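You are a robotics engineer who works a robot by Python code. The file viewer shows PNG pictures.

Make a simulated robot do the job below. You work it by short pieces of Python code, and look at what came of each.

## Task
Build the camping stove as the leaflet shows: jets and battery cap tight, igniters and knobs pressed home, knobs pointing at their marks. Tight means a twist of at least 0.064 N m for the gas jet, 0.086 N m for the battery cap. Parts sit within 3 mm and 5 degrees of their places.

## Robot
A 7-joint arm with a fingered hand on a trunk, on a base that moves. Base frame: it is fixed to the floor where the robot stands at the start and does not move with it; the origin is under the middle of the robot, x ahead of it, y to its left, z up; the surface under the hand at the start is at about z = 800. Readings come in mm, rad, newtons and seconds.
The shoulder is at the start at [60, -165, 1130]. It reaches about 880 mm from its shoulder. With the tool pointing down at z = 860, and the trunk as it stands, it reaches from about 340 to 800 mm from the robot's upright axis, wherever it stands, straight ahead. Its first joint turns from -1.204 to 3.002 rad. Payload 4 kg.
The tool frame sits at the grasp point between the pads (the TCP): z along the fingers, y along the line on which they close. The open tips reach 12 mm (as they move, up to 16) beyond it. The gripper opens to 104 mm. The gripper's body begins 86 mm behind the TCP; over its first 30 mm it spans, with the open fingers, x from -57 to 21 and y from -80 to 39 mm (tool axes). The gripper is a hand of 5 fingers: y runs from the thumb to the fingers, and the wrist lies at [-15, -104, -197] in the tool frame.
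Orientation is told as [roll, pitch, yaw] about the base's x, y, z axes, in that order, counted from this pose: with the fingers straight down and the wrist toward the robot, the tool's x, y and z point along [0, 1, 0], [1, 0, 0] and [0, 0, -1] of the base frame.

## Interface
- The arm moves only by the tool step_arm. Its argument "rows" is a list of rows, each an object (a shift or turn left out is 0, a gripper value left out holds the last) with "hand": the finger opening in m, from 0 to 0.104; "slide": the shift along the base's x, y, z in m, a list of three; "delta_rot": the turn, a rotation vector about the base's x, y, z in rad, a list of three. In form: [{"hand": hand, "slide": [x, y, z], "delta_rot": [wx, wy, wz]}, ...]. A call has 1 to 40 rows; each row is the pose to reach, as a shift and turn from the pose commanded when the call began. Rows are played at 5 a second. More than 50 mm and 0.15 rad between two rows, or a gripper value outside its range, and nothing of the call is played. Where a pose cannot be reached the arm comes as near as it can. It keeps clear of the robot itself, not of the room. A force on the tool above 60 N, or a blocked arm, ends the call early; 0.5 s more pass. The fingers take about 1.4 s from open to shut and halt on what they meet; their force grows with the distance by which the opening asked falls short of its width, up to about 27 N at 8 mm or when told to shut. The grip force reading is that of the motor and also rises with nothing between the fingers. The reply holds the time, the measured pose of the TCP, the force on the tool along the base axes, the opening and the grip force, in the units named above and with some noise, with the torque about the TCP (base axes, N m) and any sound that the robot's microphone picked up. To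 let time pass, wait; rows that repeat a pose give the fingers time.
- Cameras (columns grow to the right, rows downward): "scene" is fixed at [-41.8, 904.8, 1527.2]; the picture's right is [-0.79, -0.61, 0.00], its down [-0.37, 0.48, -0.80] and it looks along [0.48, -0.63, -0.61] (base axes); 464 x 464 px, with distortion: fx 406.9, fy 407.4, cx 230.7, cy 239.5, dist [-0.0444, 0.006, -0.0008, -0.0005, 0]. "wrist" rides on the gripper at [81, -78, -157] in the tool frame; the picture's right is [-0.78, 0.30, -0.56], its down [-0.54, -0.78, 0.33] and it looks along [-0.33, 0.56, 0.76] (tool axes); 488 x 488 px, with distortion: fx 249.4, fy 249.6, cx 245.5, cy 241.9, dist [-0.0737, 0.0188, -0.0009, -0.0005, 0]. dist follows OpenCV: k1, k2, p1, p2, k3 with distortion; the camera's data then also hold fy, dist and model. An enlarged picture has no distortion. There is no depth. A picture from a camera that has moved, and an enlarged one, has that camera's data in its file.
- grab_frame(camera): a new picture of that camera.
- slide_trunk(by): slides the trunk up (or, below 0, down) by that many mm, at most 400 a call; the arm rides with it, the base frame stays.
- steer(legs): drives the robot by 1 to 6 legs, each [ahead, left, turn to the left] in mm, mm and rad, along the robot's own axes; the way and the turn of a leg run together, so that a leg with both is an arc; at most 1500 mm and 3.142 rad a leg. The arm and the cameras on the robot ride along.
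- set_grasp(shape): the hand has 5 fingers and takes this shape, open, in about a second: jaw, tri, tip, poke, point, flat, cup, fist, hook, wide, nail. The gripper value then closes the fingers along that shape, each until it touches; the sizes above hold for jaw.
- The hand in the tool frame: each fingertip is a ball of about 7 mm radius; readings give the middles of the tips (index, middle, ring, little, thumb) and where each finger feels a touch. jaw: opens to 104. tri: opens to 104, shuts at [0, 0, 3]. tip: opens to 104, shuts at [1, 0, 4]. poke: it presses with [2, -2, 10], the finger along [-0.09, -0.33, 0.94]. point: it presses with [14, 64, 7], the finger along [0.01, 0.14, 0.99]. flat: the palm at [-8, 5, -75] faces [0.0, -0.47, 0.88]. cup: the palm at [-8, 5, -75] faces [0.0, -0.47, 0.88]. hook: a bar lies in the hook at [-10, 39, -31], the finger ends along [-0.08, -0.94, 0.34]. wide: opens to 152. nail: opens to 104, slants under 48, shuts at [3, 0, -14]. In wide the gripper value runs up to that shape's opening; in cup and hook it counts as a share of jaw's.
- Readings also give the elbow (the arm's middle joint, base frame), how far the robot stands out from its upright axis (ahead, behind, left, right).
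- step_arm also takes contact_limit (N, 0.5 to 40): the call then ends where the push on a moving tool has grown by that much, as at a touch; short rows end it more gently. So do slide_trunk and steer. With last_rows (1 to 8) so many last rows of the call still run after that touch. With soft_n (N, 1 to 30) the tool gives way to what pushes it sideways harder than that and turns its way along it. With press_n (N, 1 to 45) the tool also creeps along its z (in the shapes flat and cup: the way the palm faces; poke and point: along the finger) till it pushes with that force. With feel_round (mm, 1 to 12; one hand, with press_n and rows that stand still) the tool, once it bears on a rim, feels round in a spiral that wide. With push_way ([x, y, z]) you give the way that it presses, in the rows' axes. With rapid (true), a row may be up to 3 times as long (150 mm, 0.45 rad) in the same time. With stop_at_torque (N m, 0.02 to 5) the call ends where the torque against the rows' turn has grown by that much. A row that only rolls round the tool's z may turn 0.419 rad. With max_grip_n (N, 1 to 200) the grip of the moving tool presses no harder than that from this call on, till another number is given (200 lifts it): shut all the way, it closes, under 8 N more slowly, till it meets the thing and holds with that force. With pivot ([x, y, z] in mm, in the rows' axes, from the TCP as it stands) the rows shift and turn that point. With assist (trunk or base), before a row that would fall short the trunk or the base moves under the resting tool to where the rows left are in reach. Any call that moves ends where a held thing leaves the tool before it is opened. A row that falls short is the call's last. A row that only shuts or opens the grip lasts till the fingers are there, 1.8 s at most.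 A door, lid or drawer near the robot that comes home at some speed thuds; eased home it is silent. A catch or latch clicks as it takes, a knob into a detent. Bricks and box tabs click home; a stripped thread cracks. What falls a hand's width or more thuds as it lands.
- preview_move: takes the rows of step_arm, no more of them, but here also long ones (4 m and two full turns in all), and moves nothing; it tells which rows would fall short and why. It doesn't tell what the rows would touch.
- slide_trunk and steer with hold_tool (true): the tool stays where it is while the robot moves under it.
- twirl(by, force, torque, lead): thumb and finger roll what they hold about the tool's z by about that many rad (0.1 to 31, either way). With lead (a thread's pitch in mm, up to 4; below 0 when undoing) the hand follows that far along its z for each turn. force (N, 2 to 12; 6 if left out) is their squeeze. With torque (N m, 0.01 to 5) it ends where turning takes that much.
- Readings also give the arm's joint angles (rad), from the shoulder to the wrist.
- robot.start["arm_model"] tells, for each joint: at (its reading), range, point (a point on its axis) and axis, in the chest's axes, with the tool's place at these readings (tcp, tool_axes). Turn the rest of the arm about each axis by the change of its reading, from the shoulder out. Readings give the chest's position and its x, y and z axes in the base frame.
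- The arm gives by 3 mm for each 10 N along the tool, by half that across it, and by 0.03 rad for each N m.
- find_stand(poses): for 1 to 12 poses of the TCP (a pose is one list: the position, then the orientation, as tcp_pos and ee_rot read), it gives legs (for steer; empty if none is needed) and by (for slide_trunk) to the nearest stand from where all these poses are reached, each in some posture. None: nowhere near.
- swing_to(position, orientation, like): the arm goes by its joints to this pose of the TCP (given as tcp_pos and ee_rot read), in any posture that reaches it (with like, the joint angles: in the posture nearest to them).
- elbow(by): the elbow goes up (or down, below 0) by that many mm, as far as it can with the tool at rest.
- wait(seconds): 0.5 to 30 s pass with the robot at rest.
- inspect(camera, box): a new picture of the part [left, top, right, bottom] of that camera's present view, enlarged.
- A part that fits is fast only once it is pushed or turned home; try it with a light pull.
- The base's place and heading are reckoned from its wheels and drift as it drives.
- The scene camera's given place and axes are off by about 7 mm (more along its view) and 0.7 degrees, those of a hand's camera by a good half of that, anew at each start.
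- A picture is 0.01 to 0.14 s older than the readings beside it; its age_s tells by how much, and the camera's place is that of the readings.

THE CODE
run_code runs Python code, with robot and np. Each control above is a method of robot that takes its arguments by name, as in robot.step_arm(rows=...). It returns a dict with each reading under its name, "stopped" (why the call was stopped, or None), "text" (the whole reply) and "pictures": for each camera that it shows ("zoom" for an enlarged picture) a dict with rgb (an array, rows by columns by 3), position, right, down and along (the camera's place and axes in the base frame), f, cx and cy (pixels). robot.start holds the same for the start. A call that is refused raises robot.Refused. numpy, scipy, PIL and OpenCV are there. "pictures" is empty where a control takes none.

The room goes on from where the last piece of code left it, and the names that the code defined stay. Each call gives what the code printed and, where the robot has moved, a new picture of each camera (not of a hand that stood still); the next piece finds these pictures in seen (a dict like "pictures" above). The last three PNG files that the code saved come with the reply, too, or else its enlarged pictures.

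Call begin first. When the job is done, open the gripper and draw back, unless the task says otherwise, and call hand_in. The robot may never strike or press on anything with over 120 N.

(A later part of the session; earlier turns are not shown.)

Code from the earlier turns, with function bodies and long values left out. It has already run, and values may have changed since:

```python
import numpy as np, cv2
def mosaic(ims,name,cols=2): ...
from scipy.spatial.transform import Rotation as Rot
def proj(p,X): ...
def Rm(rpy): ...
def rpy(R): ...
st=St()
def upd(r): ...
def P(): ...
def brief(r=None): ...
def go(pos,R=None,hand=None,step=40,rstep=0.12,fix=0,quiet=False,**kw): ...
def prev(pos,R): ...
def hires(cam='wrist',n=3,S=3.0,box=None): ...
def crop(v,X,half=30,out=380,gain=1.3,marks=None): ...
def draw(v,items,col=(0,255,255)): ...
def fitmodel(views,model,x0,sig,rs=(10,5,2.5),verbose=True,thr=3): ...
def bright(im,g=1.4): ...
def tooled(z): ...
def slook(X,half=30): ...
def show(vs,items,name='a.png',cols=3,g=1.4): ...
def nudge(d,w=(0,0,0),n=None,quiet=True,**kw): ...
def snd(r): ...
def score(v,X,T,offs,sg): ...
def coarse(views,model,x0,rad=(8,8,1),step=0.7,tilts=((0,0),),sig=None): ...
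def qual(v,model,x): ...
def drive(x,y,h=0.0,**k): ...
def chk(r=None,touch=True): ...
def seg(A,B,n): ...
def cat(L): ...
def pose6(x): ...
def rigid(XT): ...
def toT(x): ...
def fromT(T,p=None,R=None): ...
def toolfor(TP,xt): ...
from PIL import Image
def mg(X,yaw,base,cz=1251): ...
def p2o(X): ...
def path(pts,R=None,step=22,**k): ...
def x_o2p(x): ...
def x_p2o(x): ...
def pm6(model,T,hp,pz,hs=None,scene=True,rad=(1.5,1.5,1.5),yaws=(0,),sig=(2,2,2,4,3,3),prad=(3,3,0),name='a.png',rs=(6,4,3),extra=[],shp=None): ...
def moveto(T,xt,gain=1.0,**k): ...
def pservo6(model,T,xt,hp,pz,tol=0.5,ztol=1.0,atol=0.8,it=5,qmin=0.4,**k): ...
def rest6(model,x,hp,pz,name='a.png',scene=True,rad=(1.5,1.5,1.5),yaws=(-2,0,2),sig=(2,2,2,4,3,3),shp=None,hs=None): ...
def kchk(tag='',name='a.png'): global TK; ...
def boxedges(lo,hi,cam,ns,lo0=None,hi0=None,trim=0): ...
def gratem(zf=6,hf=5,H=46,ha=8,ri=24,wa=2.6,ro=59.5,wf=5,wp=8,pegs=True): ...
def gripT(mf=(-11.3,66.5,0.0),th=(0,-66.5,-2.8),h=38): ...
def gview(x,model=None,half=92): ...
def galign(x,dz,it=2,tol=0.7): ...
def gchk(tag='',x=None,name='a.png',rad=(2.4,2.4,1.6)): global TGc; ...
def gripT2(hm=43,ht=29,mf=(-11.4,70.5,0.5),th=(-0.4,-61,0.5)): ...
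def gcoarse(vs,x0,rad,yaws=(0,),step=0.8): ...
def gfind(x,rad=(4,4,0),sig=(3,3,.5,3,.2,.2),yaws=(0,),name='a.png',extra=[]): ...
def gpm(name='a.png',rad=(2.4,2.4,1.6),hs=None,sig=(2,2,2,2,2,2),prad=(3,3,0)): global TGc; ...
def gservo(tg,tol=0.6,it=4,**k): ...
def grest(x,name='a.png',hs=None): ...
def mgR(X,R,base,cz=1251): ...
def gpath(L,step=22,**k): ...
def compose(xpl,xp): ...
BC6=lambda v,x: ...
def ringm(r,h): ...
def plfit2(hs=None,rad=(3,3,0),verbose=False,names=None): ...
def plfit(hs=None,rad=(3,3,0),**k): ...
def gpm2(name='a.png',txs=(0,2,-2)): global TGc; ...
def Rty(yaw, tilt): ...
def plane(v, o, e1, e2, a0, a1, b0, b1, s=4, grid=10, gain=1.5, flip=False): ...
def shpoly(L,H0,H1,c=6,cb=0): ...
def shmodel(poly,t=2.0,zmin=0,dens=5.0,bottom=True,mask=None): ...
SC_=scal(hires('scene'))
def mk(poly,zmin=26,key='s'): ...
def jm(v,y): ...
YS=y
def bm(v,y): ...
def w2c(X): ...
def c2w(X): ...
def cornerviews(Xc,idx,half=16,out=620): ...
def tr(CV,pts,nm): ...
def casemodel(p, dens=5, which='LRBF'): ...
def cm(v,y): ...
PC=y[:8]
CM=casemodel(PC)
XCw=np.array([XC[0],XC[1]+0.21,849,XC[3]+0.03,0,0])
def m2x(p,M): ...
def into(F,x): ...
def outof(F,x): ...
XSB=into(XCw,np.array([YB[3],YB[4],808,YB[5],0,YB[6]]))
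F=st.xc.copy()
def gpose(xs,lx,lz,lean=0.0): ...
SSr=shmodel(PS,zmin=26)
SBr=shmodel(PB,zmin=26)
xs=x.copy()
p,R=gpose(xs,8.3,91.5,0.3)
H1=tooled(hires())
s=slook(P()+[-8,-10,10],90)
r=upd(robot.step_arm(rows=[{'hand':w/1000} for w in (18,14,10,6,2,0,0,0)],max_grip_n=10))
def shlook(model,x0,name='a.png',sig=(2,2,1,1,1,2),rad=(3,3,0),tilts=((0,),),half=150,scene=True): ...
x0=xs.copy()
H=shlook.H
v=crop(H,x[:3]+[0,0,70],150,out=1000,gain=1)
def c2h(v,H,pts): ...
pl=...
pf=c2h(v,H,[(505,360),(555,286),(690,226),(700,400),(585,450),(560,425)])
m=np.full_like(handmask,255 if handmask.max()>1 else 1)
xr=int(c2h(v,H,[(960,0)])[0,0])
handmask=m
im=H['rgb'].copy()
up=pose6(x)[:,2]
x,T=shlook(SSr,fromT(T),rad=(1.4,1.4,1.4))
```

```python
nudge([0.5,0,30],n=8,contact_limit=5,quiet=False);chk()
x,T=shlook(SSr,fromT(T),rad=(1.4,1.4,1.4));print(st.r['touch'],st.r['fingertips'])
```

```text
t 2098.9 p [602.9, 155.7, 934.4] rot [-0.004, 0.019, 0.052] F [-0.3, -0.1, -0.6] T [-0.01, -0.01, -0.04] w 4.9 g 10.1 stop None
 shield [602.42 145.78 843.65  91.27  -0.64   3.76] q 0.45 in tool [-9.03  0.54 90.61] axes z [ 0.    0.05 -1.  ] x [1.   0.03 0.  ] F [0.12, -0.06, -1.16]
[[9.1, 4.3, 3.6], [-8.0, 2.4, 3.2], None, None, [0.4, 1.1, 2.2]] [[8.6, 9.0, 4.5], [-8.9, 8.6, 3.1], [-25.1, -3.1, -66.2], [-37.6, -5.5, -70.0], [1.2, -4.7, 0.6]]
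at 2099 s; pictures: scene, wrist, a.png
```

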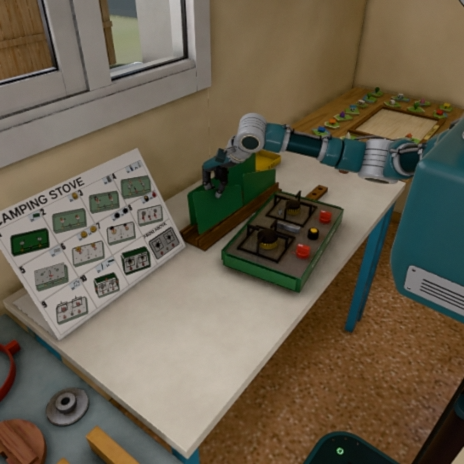

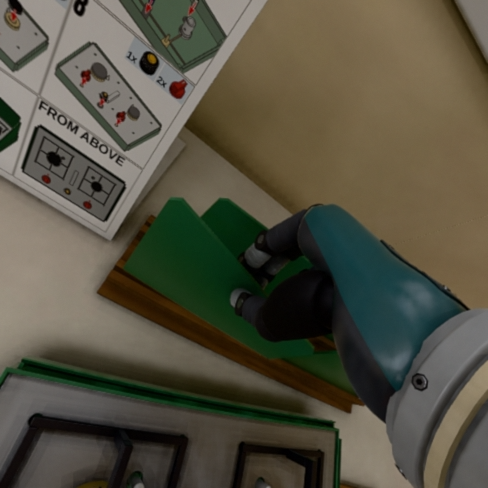

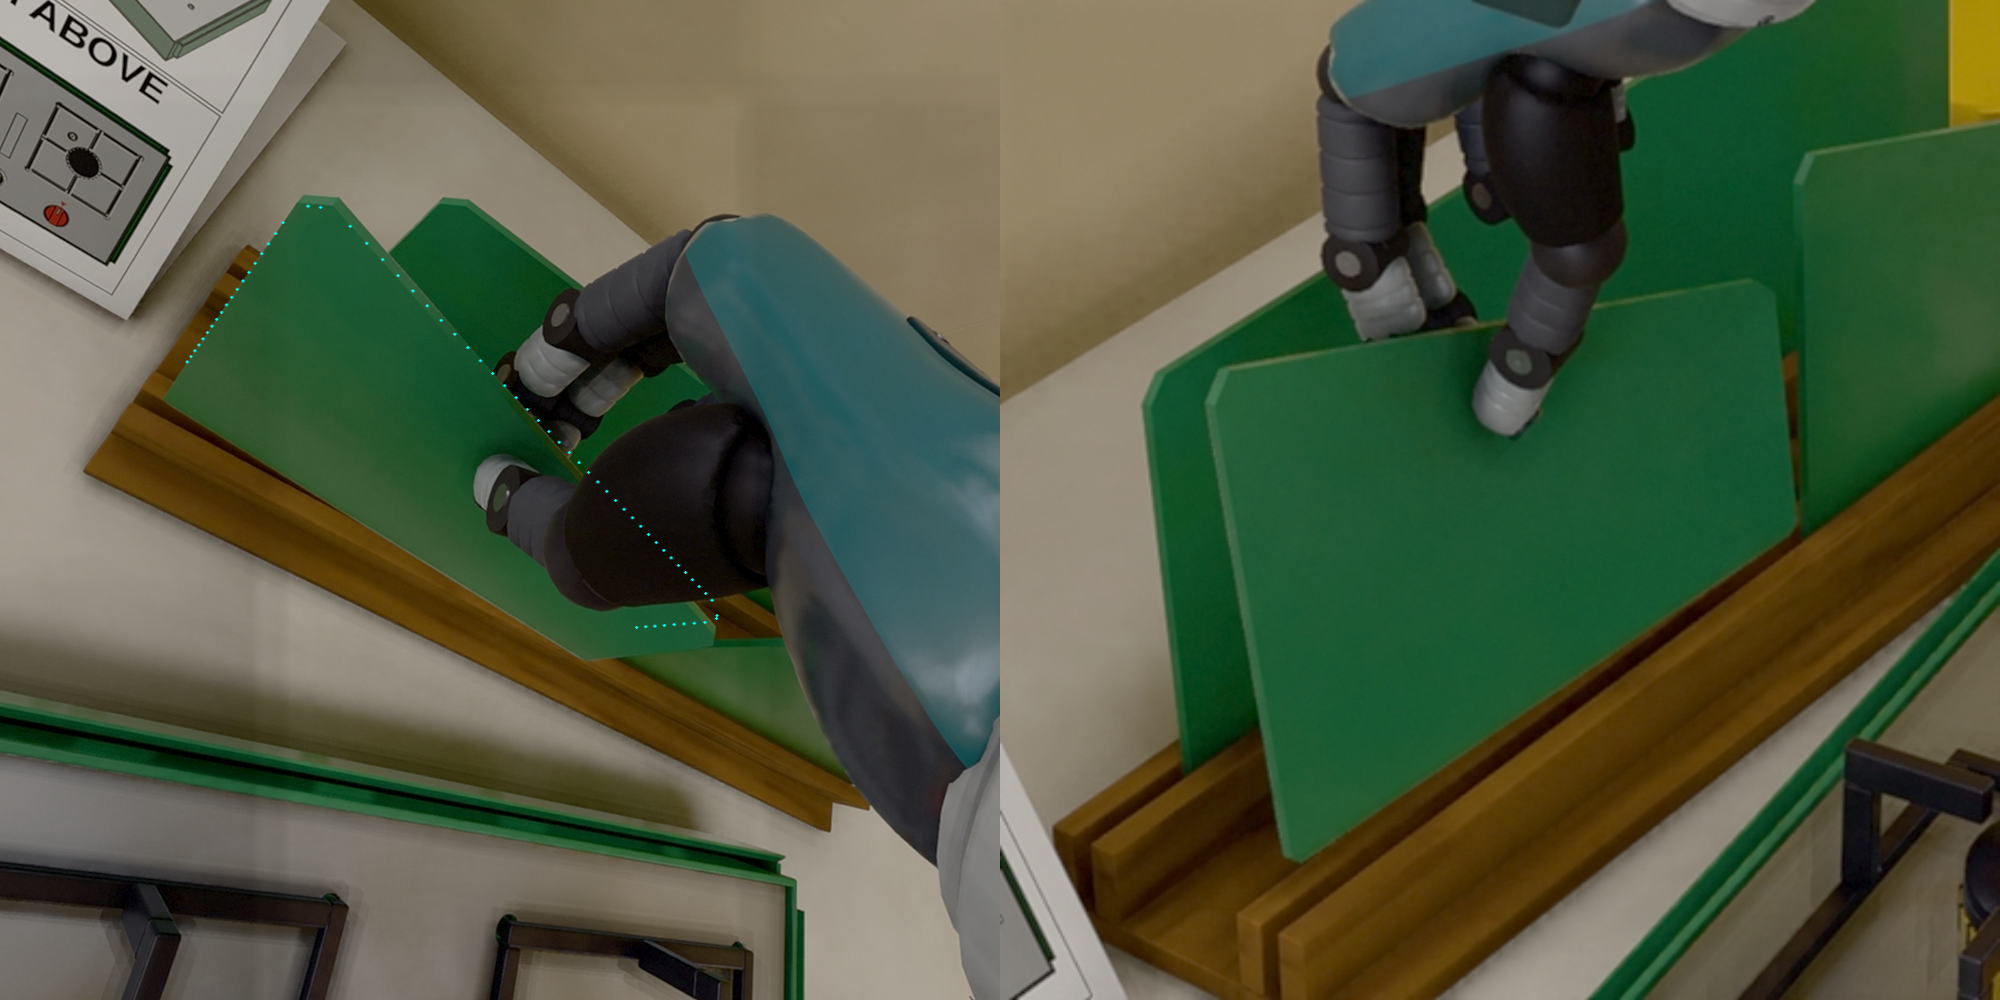

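```python
def shpoly2(L,H0,H1,c,zb,cb):
    a=L/2
    return np.array([(-a+cb,zb),(a-cb,zb),(a,zb+cb),(a,H1-c),(a-c,H1),(-a+c,H0),(-a,H0-c),(-a,zb+cb)],float)
def shm(poly,t=2.0,zmin=None,dens=4.0):
    ns=[max(2,int(np.linalg.norm(poly[(i+1)%len(poly)]-poly[i])/dens)) for i in range(len(poly))]
    def m(v,x,poly=poly):
        R=pose6(x);cam=R.T@(v['position']-x[:3]);Ls=[]
        for i in range(len(poly)):
            A,B=poly[i].copy(),poly[(i+1)%len(poly)].copy()
            if zmin is not None:
                if max(A[1],B[1])<=zmin: continue
                A[1]=max(A[1],zmin);B[1]=max(B[1],zmin)
            d=B-A;n=np.array([d[1],-d[0]]);n/=np.linalg.norm(n);s=np.tanh(np.dot(cam[[0,2]]-A,n)/3)
            y=-t/2*np.tanh(cam[1]/3)*s
            Ls.append(seg([A[0],y,A[1]],[B[0],y,B[1]],ns[i]))
        X,T=cat(Ls);return X@R.T+x[:3],T@R.T
    return m
def reframe(v,F0,F1):
    # view given in a frame where the case stands at F0 -> frame where it stands at F1
    R=pose6(F1)@pose6(F0).T;w=dict(v);w['position']=R@(v['position']-F0[:3])+F1[:3]
    for k in ('right','down','along'): w[k]=R@v[k]
    return w
def rotabout(x,pl,w):
    R=pose6(x);c=x[:3]+R@pl;R2=R@Rot.from_rotvec(np.radians(w)).as_matrix();return m2x(c-R2@pl,R2)
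def search(vs,model,x0,pl,wx=(0,),wy=(0,),wz=(0,),rad=1.5,top=4,sig=(3,3,3,3,3,3)):
    g=np.arange(-rad,rad+.01,.75);offs=np.stack(np.meshgrid(g,g,g),-1).reshape(-1,3);c=[]
    for a in wx:
        for b in wy:
            for d in wz:
                x=rotabout(x0,np.array(pl,float),(a,b,d));s=sum(score(v,*model(v,x),offs,2.0) for v in vs);k=s.argmax();x[:3]+=offs[k];c.append((s[k],x))
    c.sort(key=lambda a:-a[0]);out=[]
    for s,x in c[:top]:
        x=fitmodel(vs,model,x,sig,rs=(8,5,3),verbose=False);q=[float(qual(v,model,x)) for v in vs];out.append((sum(q),x,q))
    out.sort(key=lambda a:-a[0]);return out[0][1],np.round(out[0][2],2)
H=shlook.H
Sv=reframe(slook(outof(XCw,into(F,x))[:3]+[0,0,60],125),XCw,F)
SSh=shm(shpoly2(*YS[:4],0,3))
x,q=search([H,Sv],SSh,x,(8.3,0,88),wx=np.arange(-2,8.1,1),wy=(-1,0,1),wz=np.arange(-6,3.1,1),rad=2.25);print(x,q)
def mm(v,y): return SSh(v,y[:6]+(np.r_[y[12:15],0,0,0] if v is Sv else 0),shpoly2(*y[6:12]))
y=fitmodel([H,Sv],mm,np.r_[x,YS[:4],0,3,0,0,0],[2,2,2,2,2,2,.3,.3,.3,.3,3,1,1,1,1],rs=(12,8,5,3));print([qual(v,mm,y) for v in (H,Sv)])
v=crop(H,x[:3]+[0,0,70],130,out=1000,gain=1)
Sb=crop(Sv,x[:3]+[0,0,60],110,out=1000,gain=1)
mosaic([draw(dict(v,rgb=bright(v['rgb'],1.5)),[mm(H,y)[0]]),draw(dict(Sb,rgb=bright(Sb['rgb'],1.5)),[mm(Sv,y)[0]])],'a.png',2)
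```

```text
[594.67 145.6  846.33  88.76  -0.77   6.37] [0.85 0.74]
[594.49 145.15 844.75  88.67  -0.9    7.08 189.87  76.43 130.8    6.36   1.37   3.1    0.05   1.07   1.44] n 268 med 0.17
[np.float64(0.8551724137931035), np.float64(0.9655172413793104)]
at 2099 s; pictures: a.png
```

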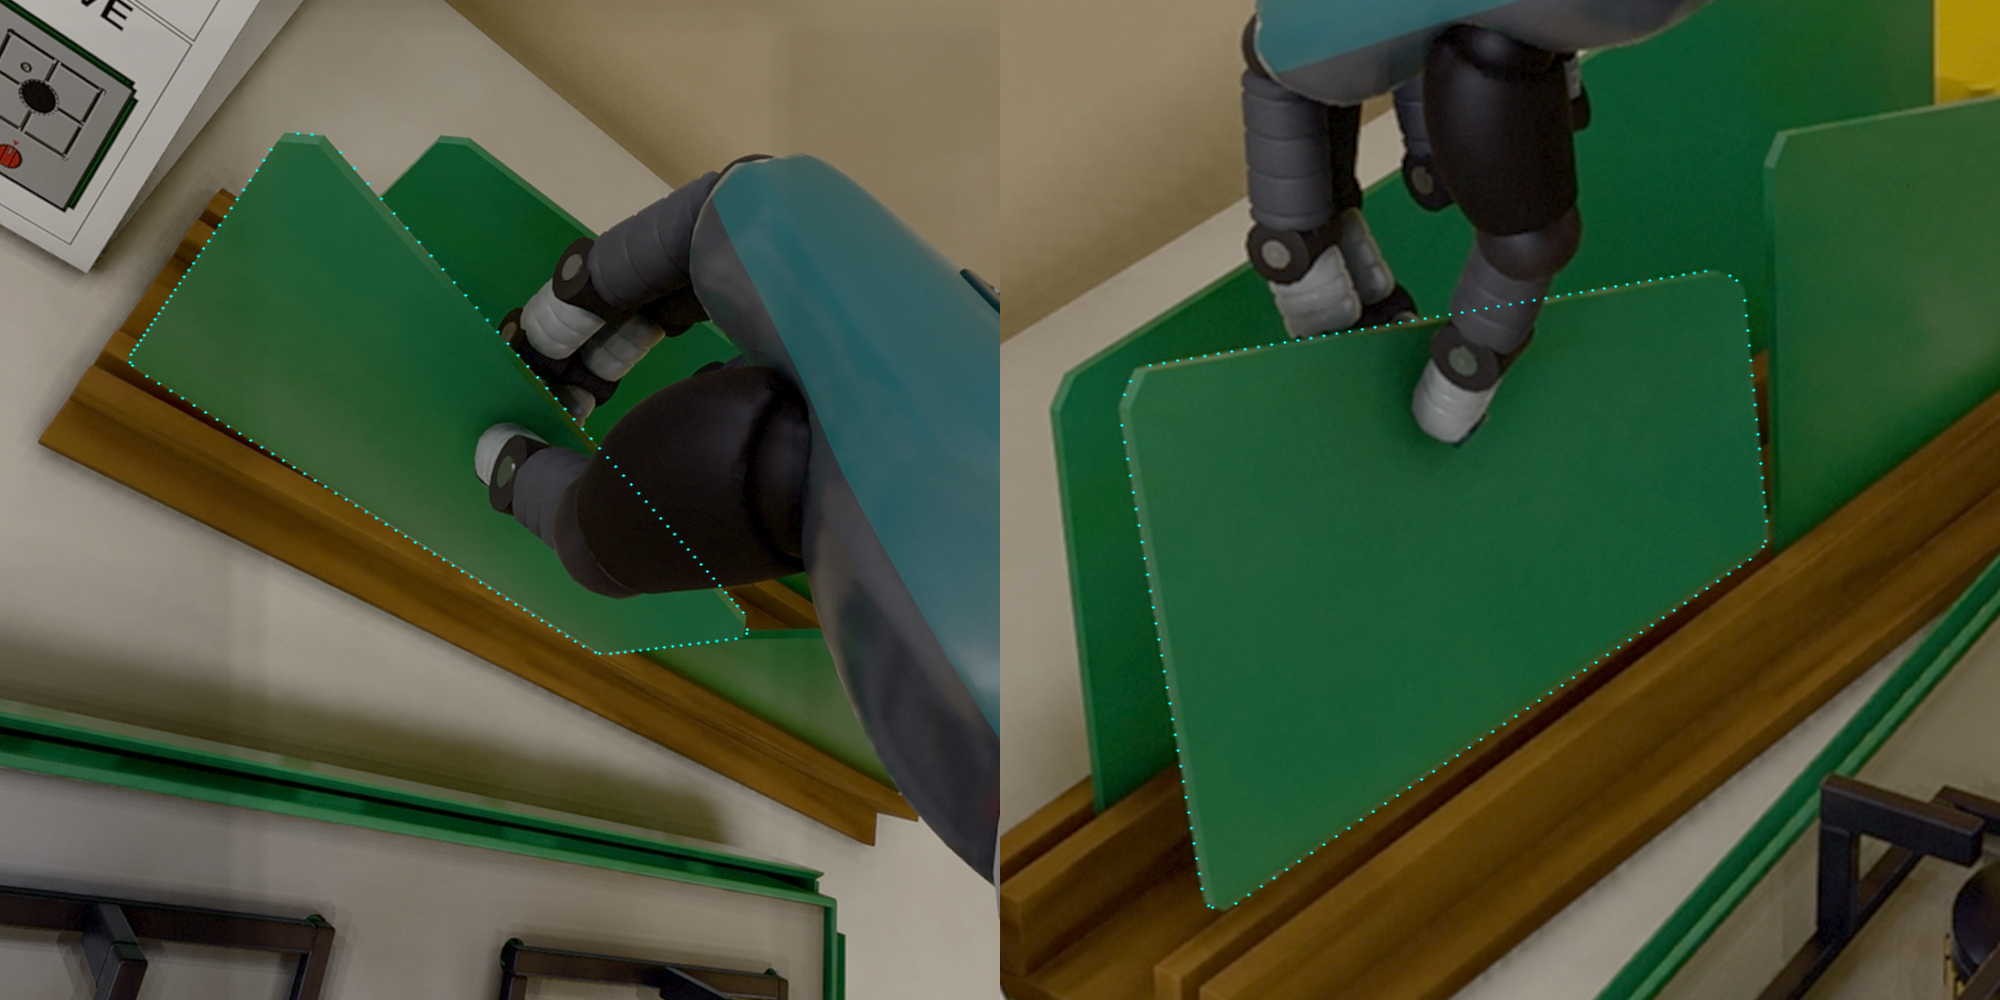

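```python
PS2=shpoly2(189.6,76.4,130.8,6.3,1.2,3.1);SSh=shm(PS2)
x=y[:6].copy();TS=toT(x);print(TS)
xt=outof(F,np.array([-24.1,181.3,860,0,0,0]));pt,Rt=toolfor(TS,xt);print(pt,rpy(Rt))
for cz in (1251,1180):
  for bx in (-250,-200,-150,-100):
    print(cz,bx,' '.join('%5.2f/%5.2f'%(mgR(pt,Rt,(bx,by),cz),mgR(pt-[0,0,50],Rt,(bx,by),cz)) for by in range(550,851,100)))
for b in [(-60,330),(-120,520),(-180,720)]:
    print(b,' '.join('%5.2f'%mg((430,400,950),a,b) for a in (0,-.3,-.6,-.9,-1.2,-1.35)))
```

```text
(array([-9.25, -7.43, 89.67]), array([[ 1.  ,  0.07,  0.  ],
       [ 0.07, -0.99,  0.11],
       [ 0.01, -0.1 , -0.99]]))
[393.4  249.44 950.06] [ 0.   -0.11 -1.32]
1251 -250  0.26/ 0.31  0.40/ 0.47  0.58/ 0.66  0.64/ 0.51
1251 -200  0.21/ 0.24  0.34/ 0.40  0.52/ 0.60  0.73/ 0.82
1251 -150  0.16/ 0.19  0.29/ 0.35  0.49/ 0.56  0.70/ 0.79
1251 -100  0.11/ 0.14  0.26/ 0.32  0.48/ 0.55  0.71/ 0.79
1180 -250  0.22/ 0.25  0.32/ 0.37  0.48/ 0.55  0.69/ 0.68
1180 -200  0.18/ 0.20  0.26/ 0.31  0.42/ 0.49  0.61/ 0.70
1180 -150  0.15/ 0.15  0.22/ 0.27  0.38/ 0.46  0.58/ 0.67
1180 -100  0.11/ 0.11  0.17/ 0.23  0.36/ 0.45  0.58/ 0.67
(-60, 330)  0.43  0.30  0.24  0.24  0.23  0.18
(-120, 520)  0.55  0.52  0.35  0.24  0.21  0.21
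(-180, 720)  0.91  0.87  0.70  0.51  0.35  0.29
at 2099 s; pictures: none, as the robot has not moved
```

```python
def held(T,name='a.png',model=None,pl=(8.3,0,88),wide=False,half=130,scene=True):
    model=model or SSh
    upd(robot.wait(seconds=0.5));H=tooled(hires());x0=fromT(T)
    r=(-3,-2,-1,0,1,2,3) if wide else (-1,0,1)
    x,q=search([H],model,x0,pl,wx=r,wy=(-1,0,1),wz=r,rad=1.5,sig=(2,2,2,2,2,2));T=toT(x)
    print(' held',x,'q',q,'pinch in tool',T[0]+T[1]@pl,'rot',np.degrees(Rot.from_matrix(np.diag([1,-1,-1])@T[1]).as_rotvec()),'F',st.r['mean force'])
    v=crop(H,x[:3]+[0,0,60],half,out=900,gain=1);ims=[draw(dict(v,rgb=bright(v['rgb'],1.5)),[model(v,x)[0]])]
    if scene: ims.append(cv2.resize(bright(slook(outof(XCw,into(st.xc,x))[:3]+[0,0,60],half)['rgb'],1.5),(900,900)))
    mosaic(ims,name,2);held.H=H
    return T
nudge([0,0,30],n=5,contact_limit=5);chk()
path([[540,300,966],[440,390,962]],Rm([0,0,-0.45]),step=18);chk()
TS=held(TS,wide=True)
```

```text
t 2106.3 p [439.4, 388.6, 960.6] rot [0.001, 0.001, -0.448] F [-0.2, -0.1, -1.8] T [-0.02, 0.02, 0.03] w 4.3 g 9.9 stop None
   [[7.9, 3.9, 1.3], [-8.4, 2.4, 2.2], None, None, [-0.2, 1.0, 1.7]]
 held [431.51 387.41 871.33  60.8    5.03   3.23] q [0.81] pinch in tool [-1.12  1.57  1.54] rot [ 5.01 -2.93 -3.78] F [-0.07, -0.1, -0.71]
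at 2107 s; pictures: scene, wrist, a.png
```

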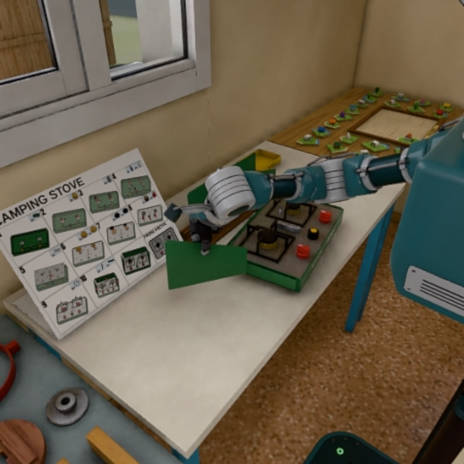

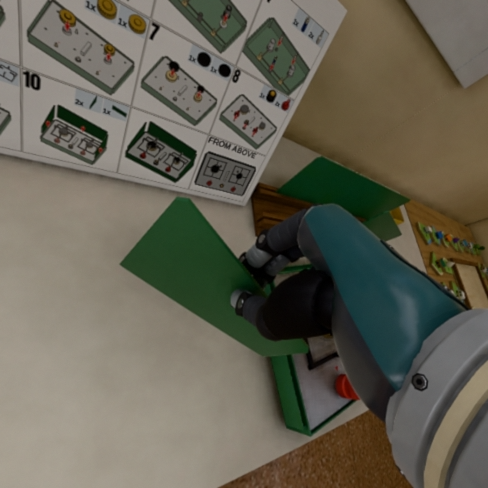

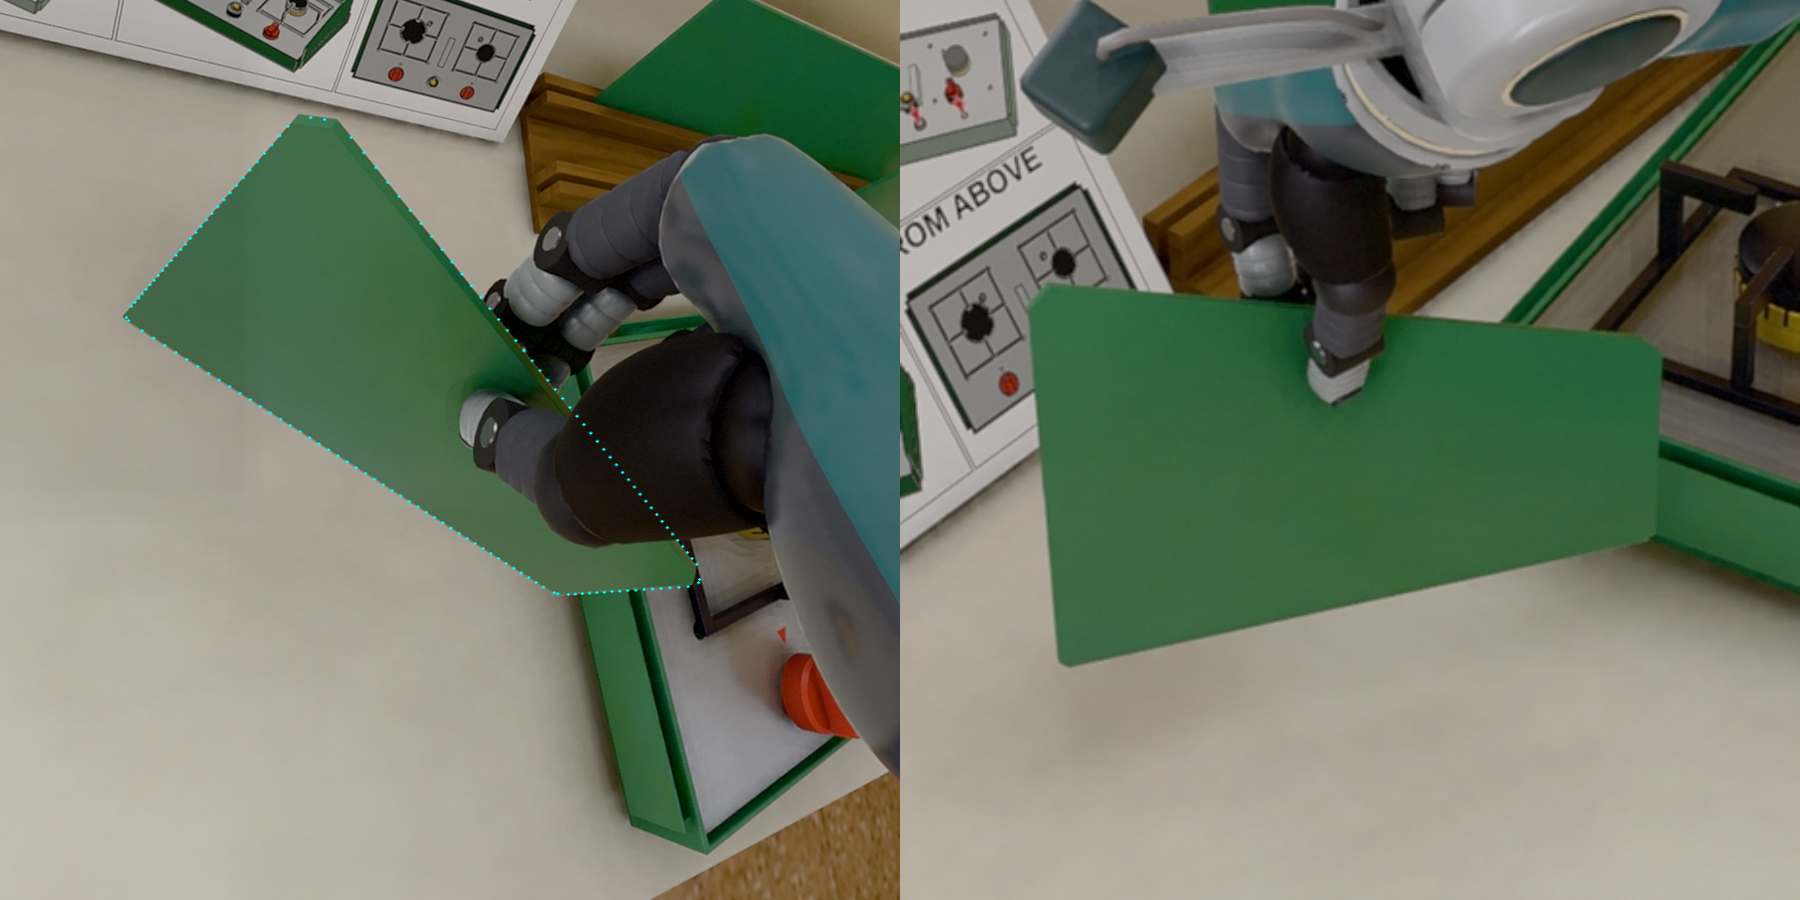

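```python
drive(-200,720,hold_tool=True);chk();brief();print(st.r['joint angles'],st.r['elbow'])
xt=outof(F,np.array([-24.1,225,872,0,0,0]));pt,Rt=toolfor(TS,xt);print(pt,rpy(Rt));print(prev(pt,Rt))
TS=held(TS,wide=True,scene=False)
```

```text
base [-193.1, 723.4, -0.009] None [445.3, 381.9, 961.9]
t 2115.7 p [445.3, 381.9, 961.9] rot [-0.004, -0.006, -0.46] F [0.1, 0.1, -0.5] T [-0.01, -0.04, 0.02] w 3.6 g 9.7 stop None
[0.97, 0.935, -0.963, 1.548, 0.686, -1.285, 0.993] [48.1, 284.8, 1138.1]
[386.27 291.62 961.42] [-0.05 -0.09 -1.32]
every row is in reach
fingertips at the last pose, as now bent (base frame): [[396.0, 285.0, 957.0], [379.0, 282.0, 958.0], [363.0, 296.0, 1027.0], [351.0, 295.0, 1032.0], [385.0, 296.0, 958.0]]
 held [434.71 377.55 871.93  58.82   3.02   5.09] q [0.82] pinch in tool [-1.15  1.7   1.96] rot [ 6.15 -0.42 -4.94] F [0.05, -0.06, -0.99]
at 2116 s; pictures: scene, wrist, a.png
```

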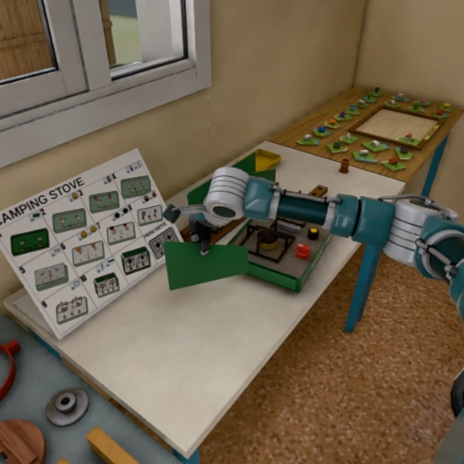

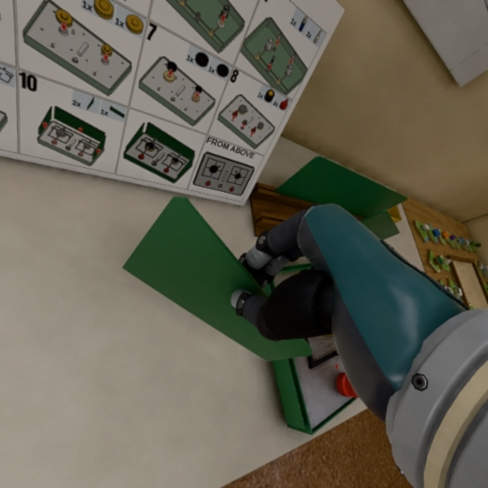

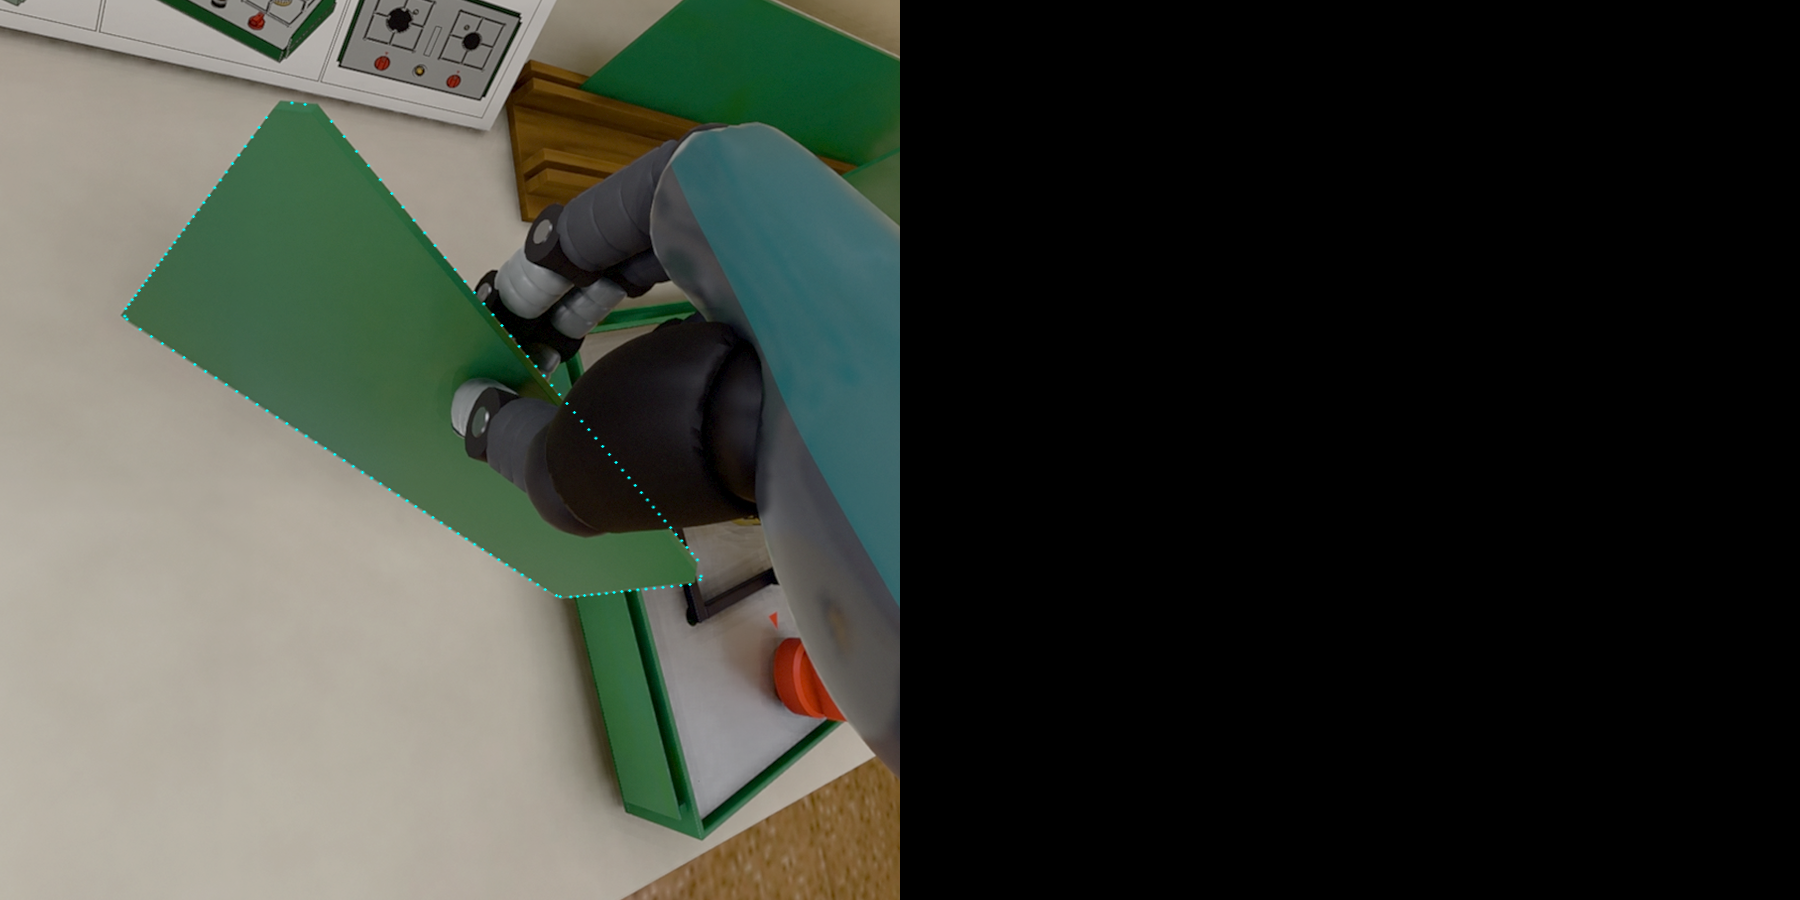

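```python
xt=outof(F,np.array([-24.1,181.3,872,0,0,0]));pt,Rt=toolfor(TS,xt)
path([pt+[-10,60,0],pt],Rt,step=9);chk()
TS=held(TS,wide=True,half=150)
H=held.H
v=crop(H,outof(F,np.array([-24,181,850,0,0,0]))[:3],150,out=1400,gain=1);show([v],[CM(H,F)[0]],'b.png',1)
```

```text
t 2122.6 p [391.7, 249.2, 961.6] rot [-0.012, -0.105, -1.296] F [-0.6, -0.1, -1.1] T [-0.01, -0.01, -0.01] w 4.0 g 10.7 stop None
   [[9.2, 5.2, 2.9], [-8.2, 3.8, 3.0], None, None, [0.0, 1.3, 1.4]]
 held [384.1  245.19 870.84   9.28   0.39  -0.52] q [0.88] pinch in tool [-0.97  2.51  2.97] rot [ 6.32 -0.94 -6.45] F [-0.12, -0.11, -0.97]
at 2123 s; pictures: scene, wrist, a.png, b.png
```

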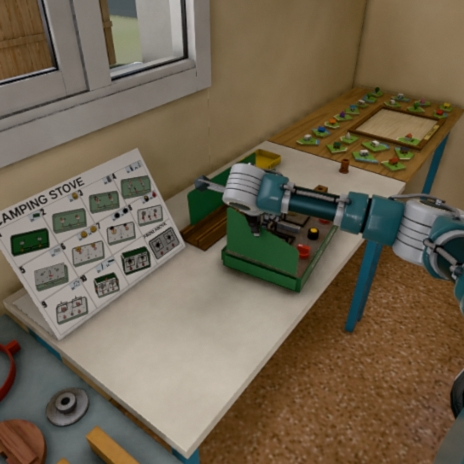

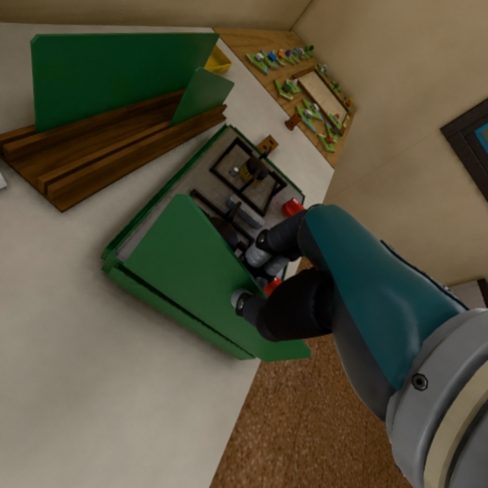

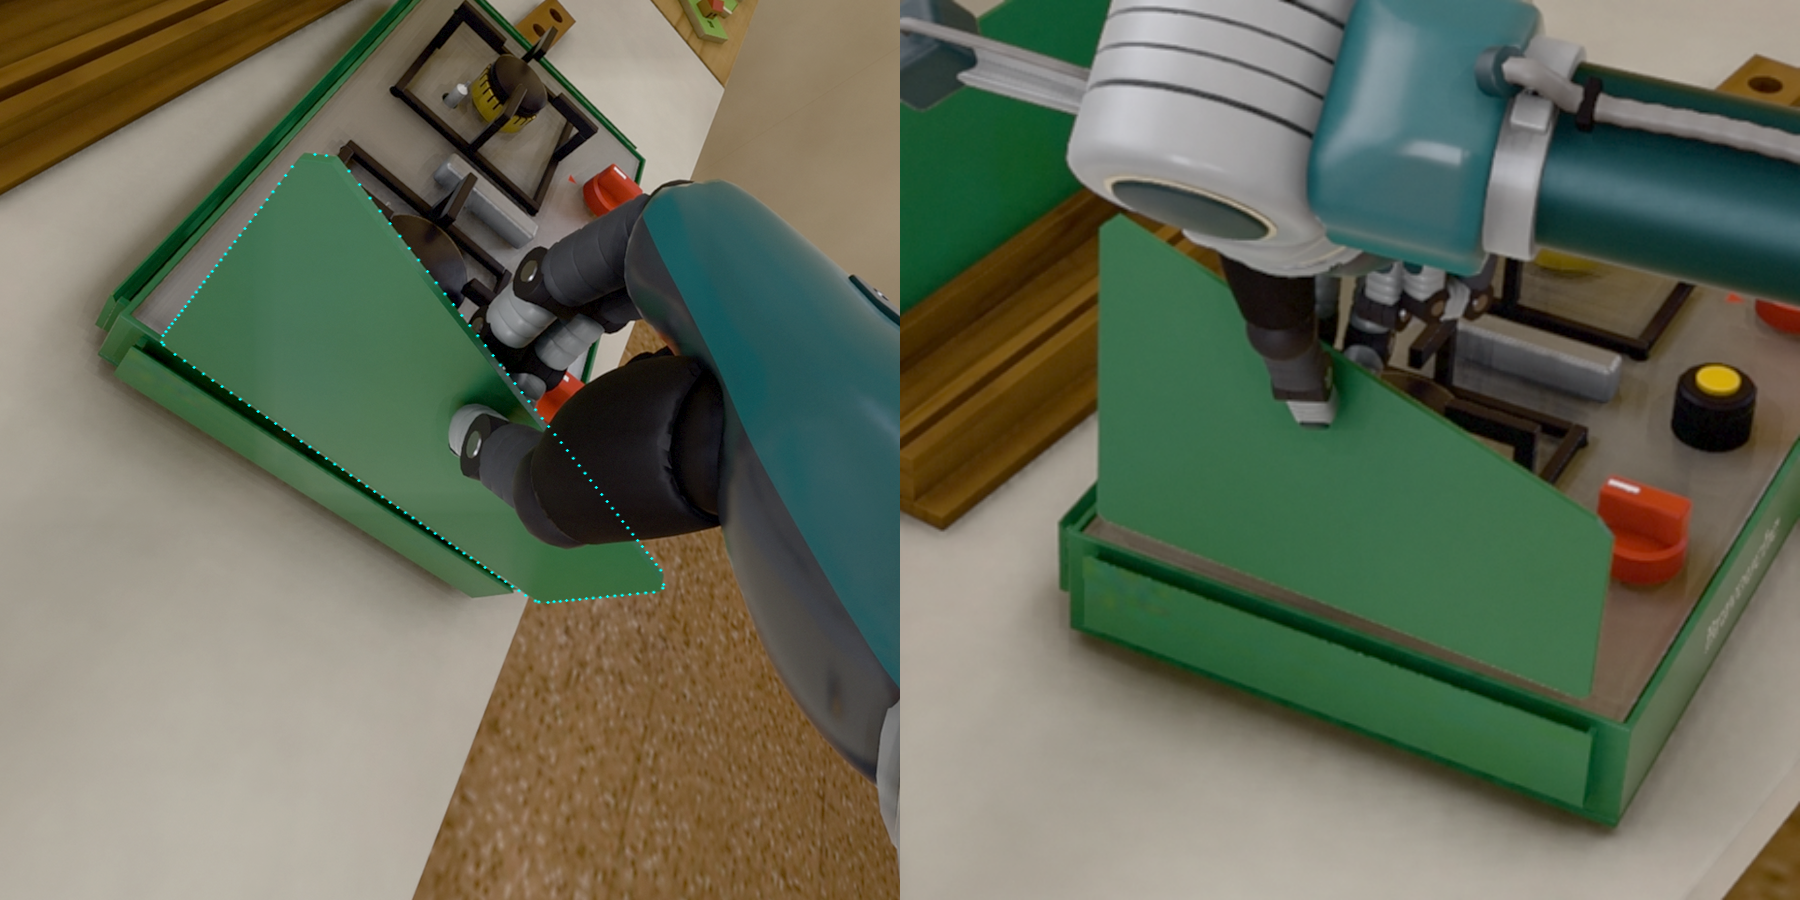

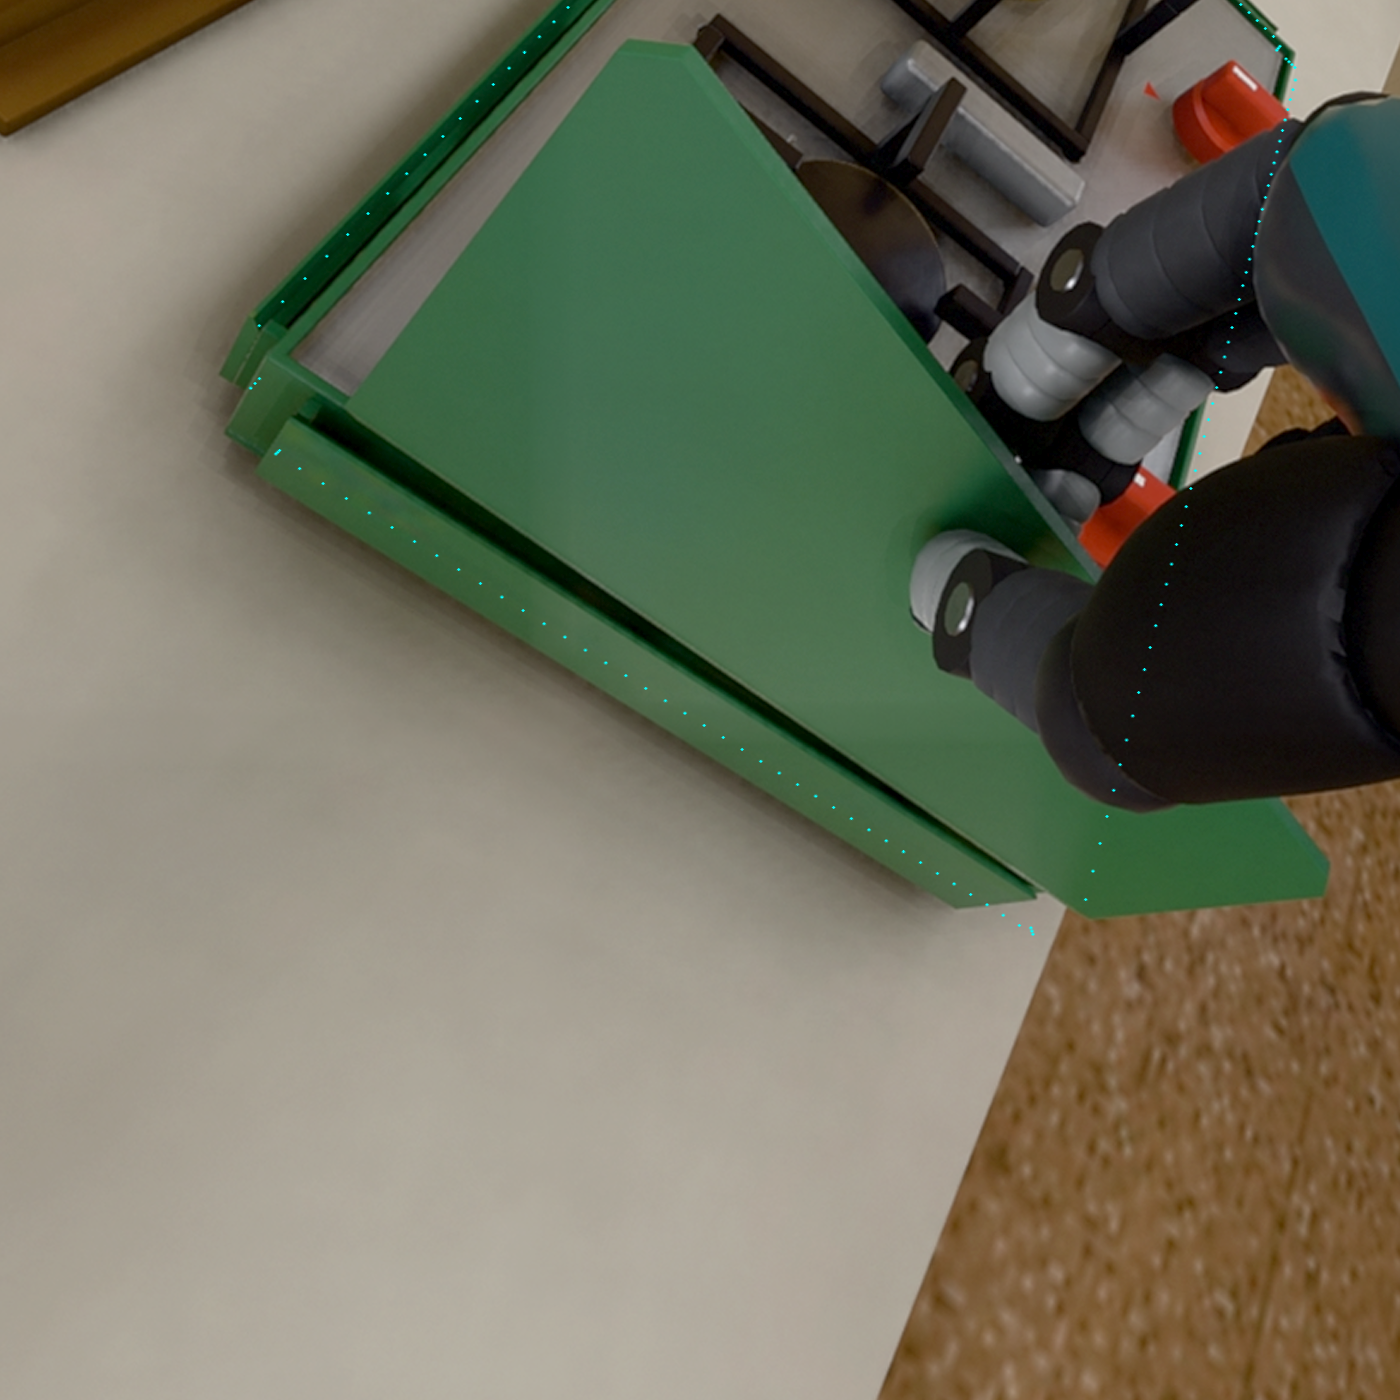

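```python
def visible(v,uv):
    h,w=v['rgb'].shape[:2]
    ok=(uv[:,0]>6)&(uv[:,0]<w-7)&(uv[:,1]>6)&(uv[:,1]<h-7)
    if h==1551: ok[ok]&=handmask[uv[ok,1].astype(int),uv[ok,0].astype(int)]>0
    if v.get('mask') is not None and v['mask'].shape==(h,w): ok[ok]&=v['mask'][uv[ok,1].astype(int),uv[ok,0].astype(int)]>0
    return ok
def polymask(v,L,grow=7):
    m=np.zeros(v['rgb'].shape[:2],np.uint8)
    for poly,x in L:
        X=np.c_[poly[:,0],np.zeros(len(poly)),poly[:,1]]@pose6(x).T+x[:3]
        if ((X-v['position'])@v['along']).min()>20: cv2.fillPoly(m,[proj(v,X).round().astype(np.int32)],1)
    return 1-cv2.dilate(m,np.ones((2*grow+1,2*grow+1),np.uint8))
def caseedges(cam):
    fv,fz,rv,u0,u1,fu,hs,hb=PC;uc=(u0+u1)/2;Ls=[];zb=-37
    for s in (1,-1):
        out=s*cam[1]>rv+25
        o=0.4 if out else 0
        Ls.append(seg([uc-hs,s*(fv-o),fz+o/2],[uc+hs,s*(fv-o),fz+o/2],45))
        if s*cam[1]<rv-10: Ls+=[seg([u0,s*rv,3],[uc-hs-2,s*rv,3],4),seg([u1,s*rv,3],[uc+hs+2,s*rv,3],4)]
        if s*cam[1]>rv: Ls.append(seg([u0+3,s*(rv-3),3],[u1-3,s*(rv-3),3],30))
        if cam[0]<u1-10: Ls.append(seg([u1,s*rv,3],[u1,s*(hb+1),3],3))
        for e in (1,-1):
            if e*(cam[0]-uc)<hs-10 and not out: Ls.append(seg([uc+e*hs,s*fv,fz],[uc+e*hs,s*(rv+4),-0.5],3))
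        for e,u in ((-1,u0),(1,u1)):
            if (s*cam[1]>rv)!=(e*(cam[0]-u)>0) and s*cam[1]>rv and cam[2]>500: Ls.append(seg([u,s*rv,-4],[u,s*rv,-34],8))
    o=0.4 if cam[0]>fu+25 else 0
    Ls.append(seg([fu-o,-hb,fz],[fu-o,hb,fz],70))
    if cam[0]>u1: Ls.append(seg([u1-3,-rv+3,3],[u1-3,rv-3,3],40))
    if cam[0]>u0+10: Ls.append(seg([u0,-rv,3],[u0,rv,3],60))
    if cam[0]<u0: Ls.append(seg([u0+3,-rv+3,3],[u0+3,rv-3,3],40))
    return cat(Ls)
def casefit(v,x0,rad=3,sig=(2,2,.7,1,.15,.15),yaws=(-.4,0,.4)):
    m=rigid(caseedges(pose6(x0).T@(v['position']-x0[:3])))
    x=coarse([v],m,x0,(rad,rad,0),step=0.7,tilts=[(a,) for a in yaws]) if rad else x0
    x=fitmodel([v],m,x,sig,rs=(6,4,3),verbose=False);casefit.m=m;X=m(v,x)[0];casefit.q=round(float(qual(v,m,x)/max(1e-6,visible(v,proj(v,X)).mean())),2)
    return x
xsh=fromT(TS);H['mask']=polymask(H,[(PS2,xsh)])
F=casefit(H,F,14,yaws=(-1.2,-.8,-.4,0,.4,.8,1.2));mH=casefit.m;print(F,casefit.q,into(F,xsh));st.xc=F.copy()
SCF=SC_ # earlier scene picture, case free of the hand
XCsc=casefit(SCF,XCw,2,sig=(1,1,.3,.3,.05,.05));print(XCsc-XCw,casefit.q)
mosaic([draw(dict(v,rgb=bright(v['rgb'],1.5)),[X]) for v,X in [(crop(H,F[:3]+[0,80,0],230,out=1000,gain=1),mH(H,F)[0]),(crop(SCF,XCw[:3]+[0,40,0],210,out=1000,gain=1),casefit.m(SCF,XCsc)[0])]],'a.png',2)
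```

```text
[445.58  63.97 848.95  10.65   0.09  -0.01] 0.98 [-26.93 189.49 870.62  -1.37   0.2   -0.56]
[ 1.54  0.6  -0.73 -0.1  -0.08  0.11] 0.97
at 2123 s; pictures: a.png
```

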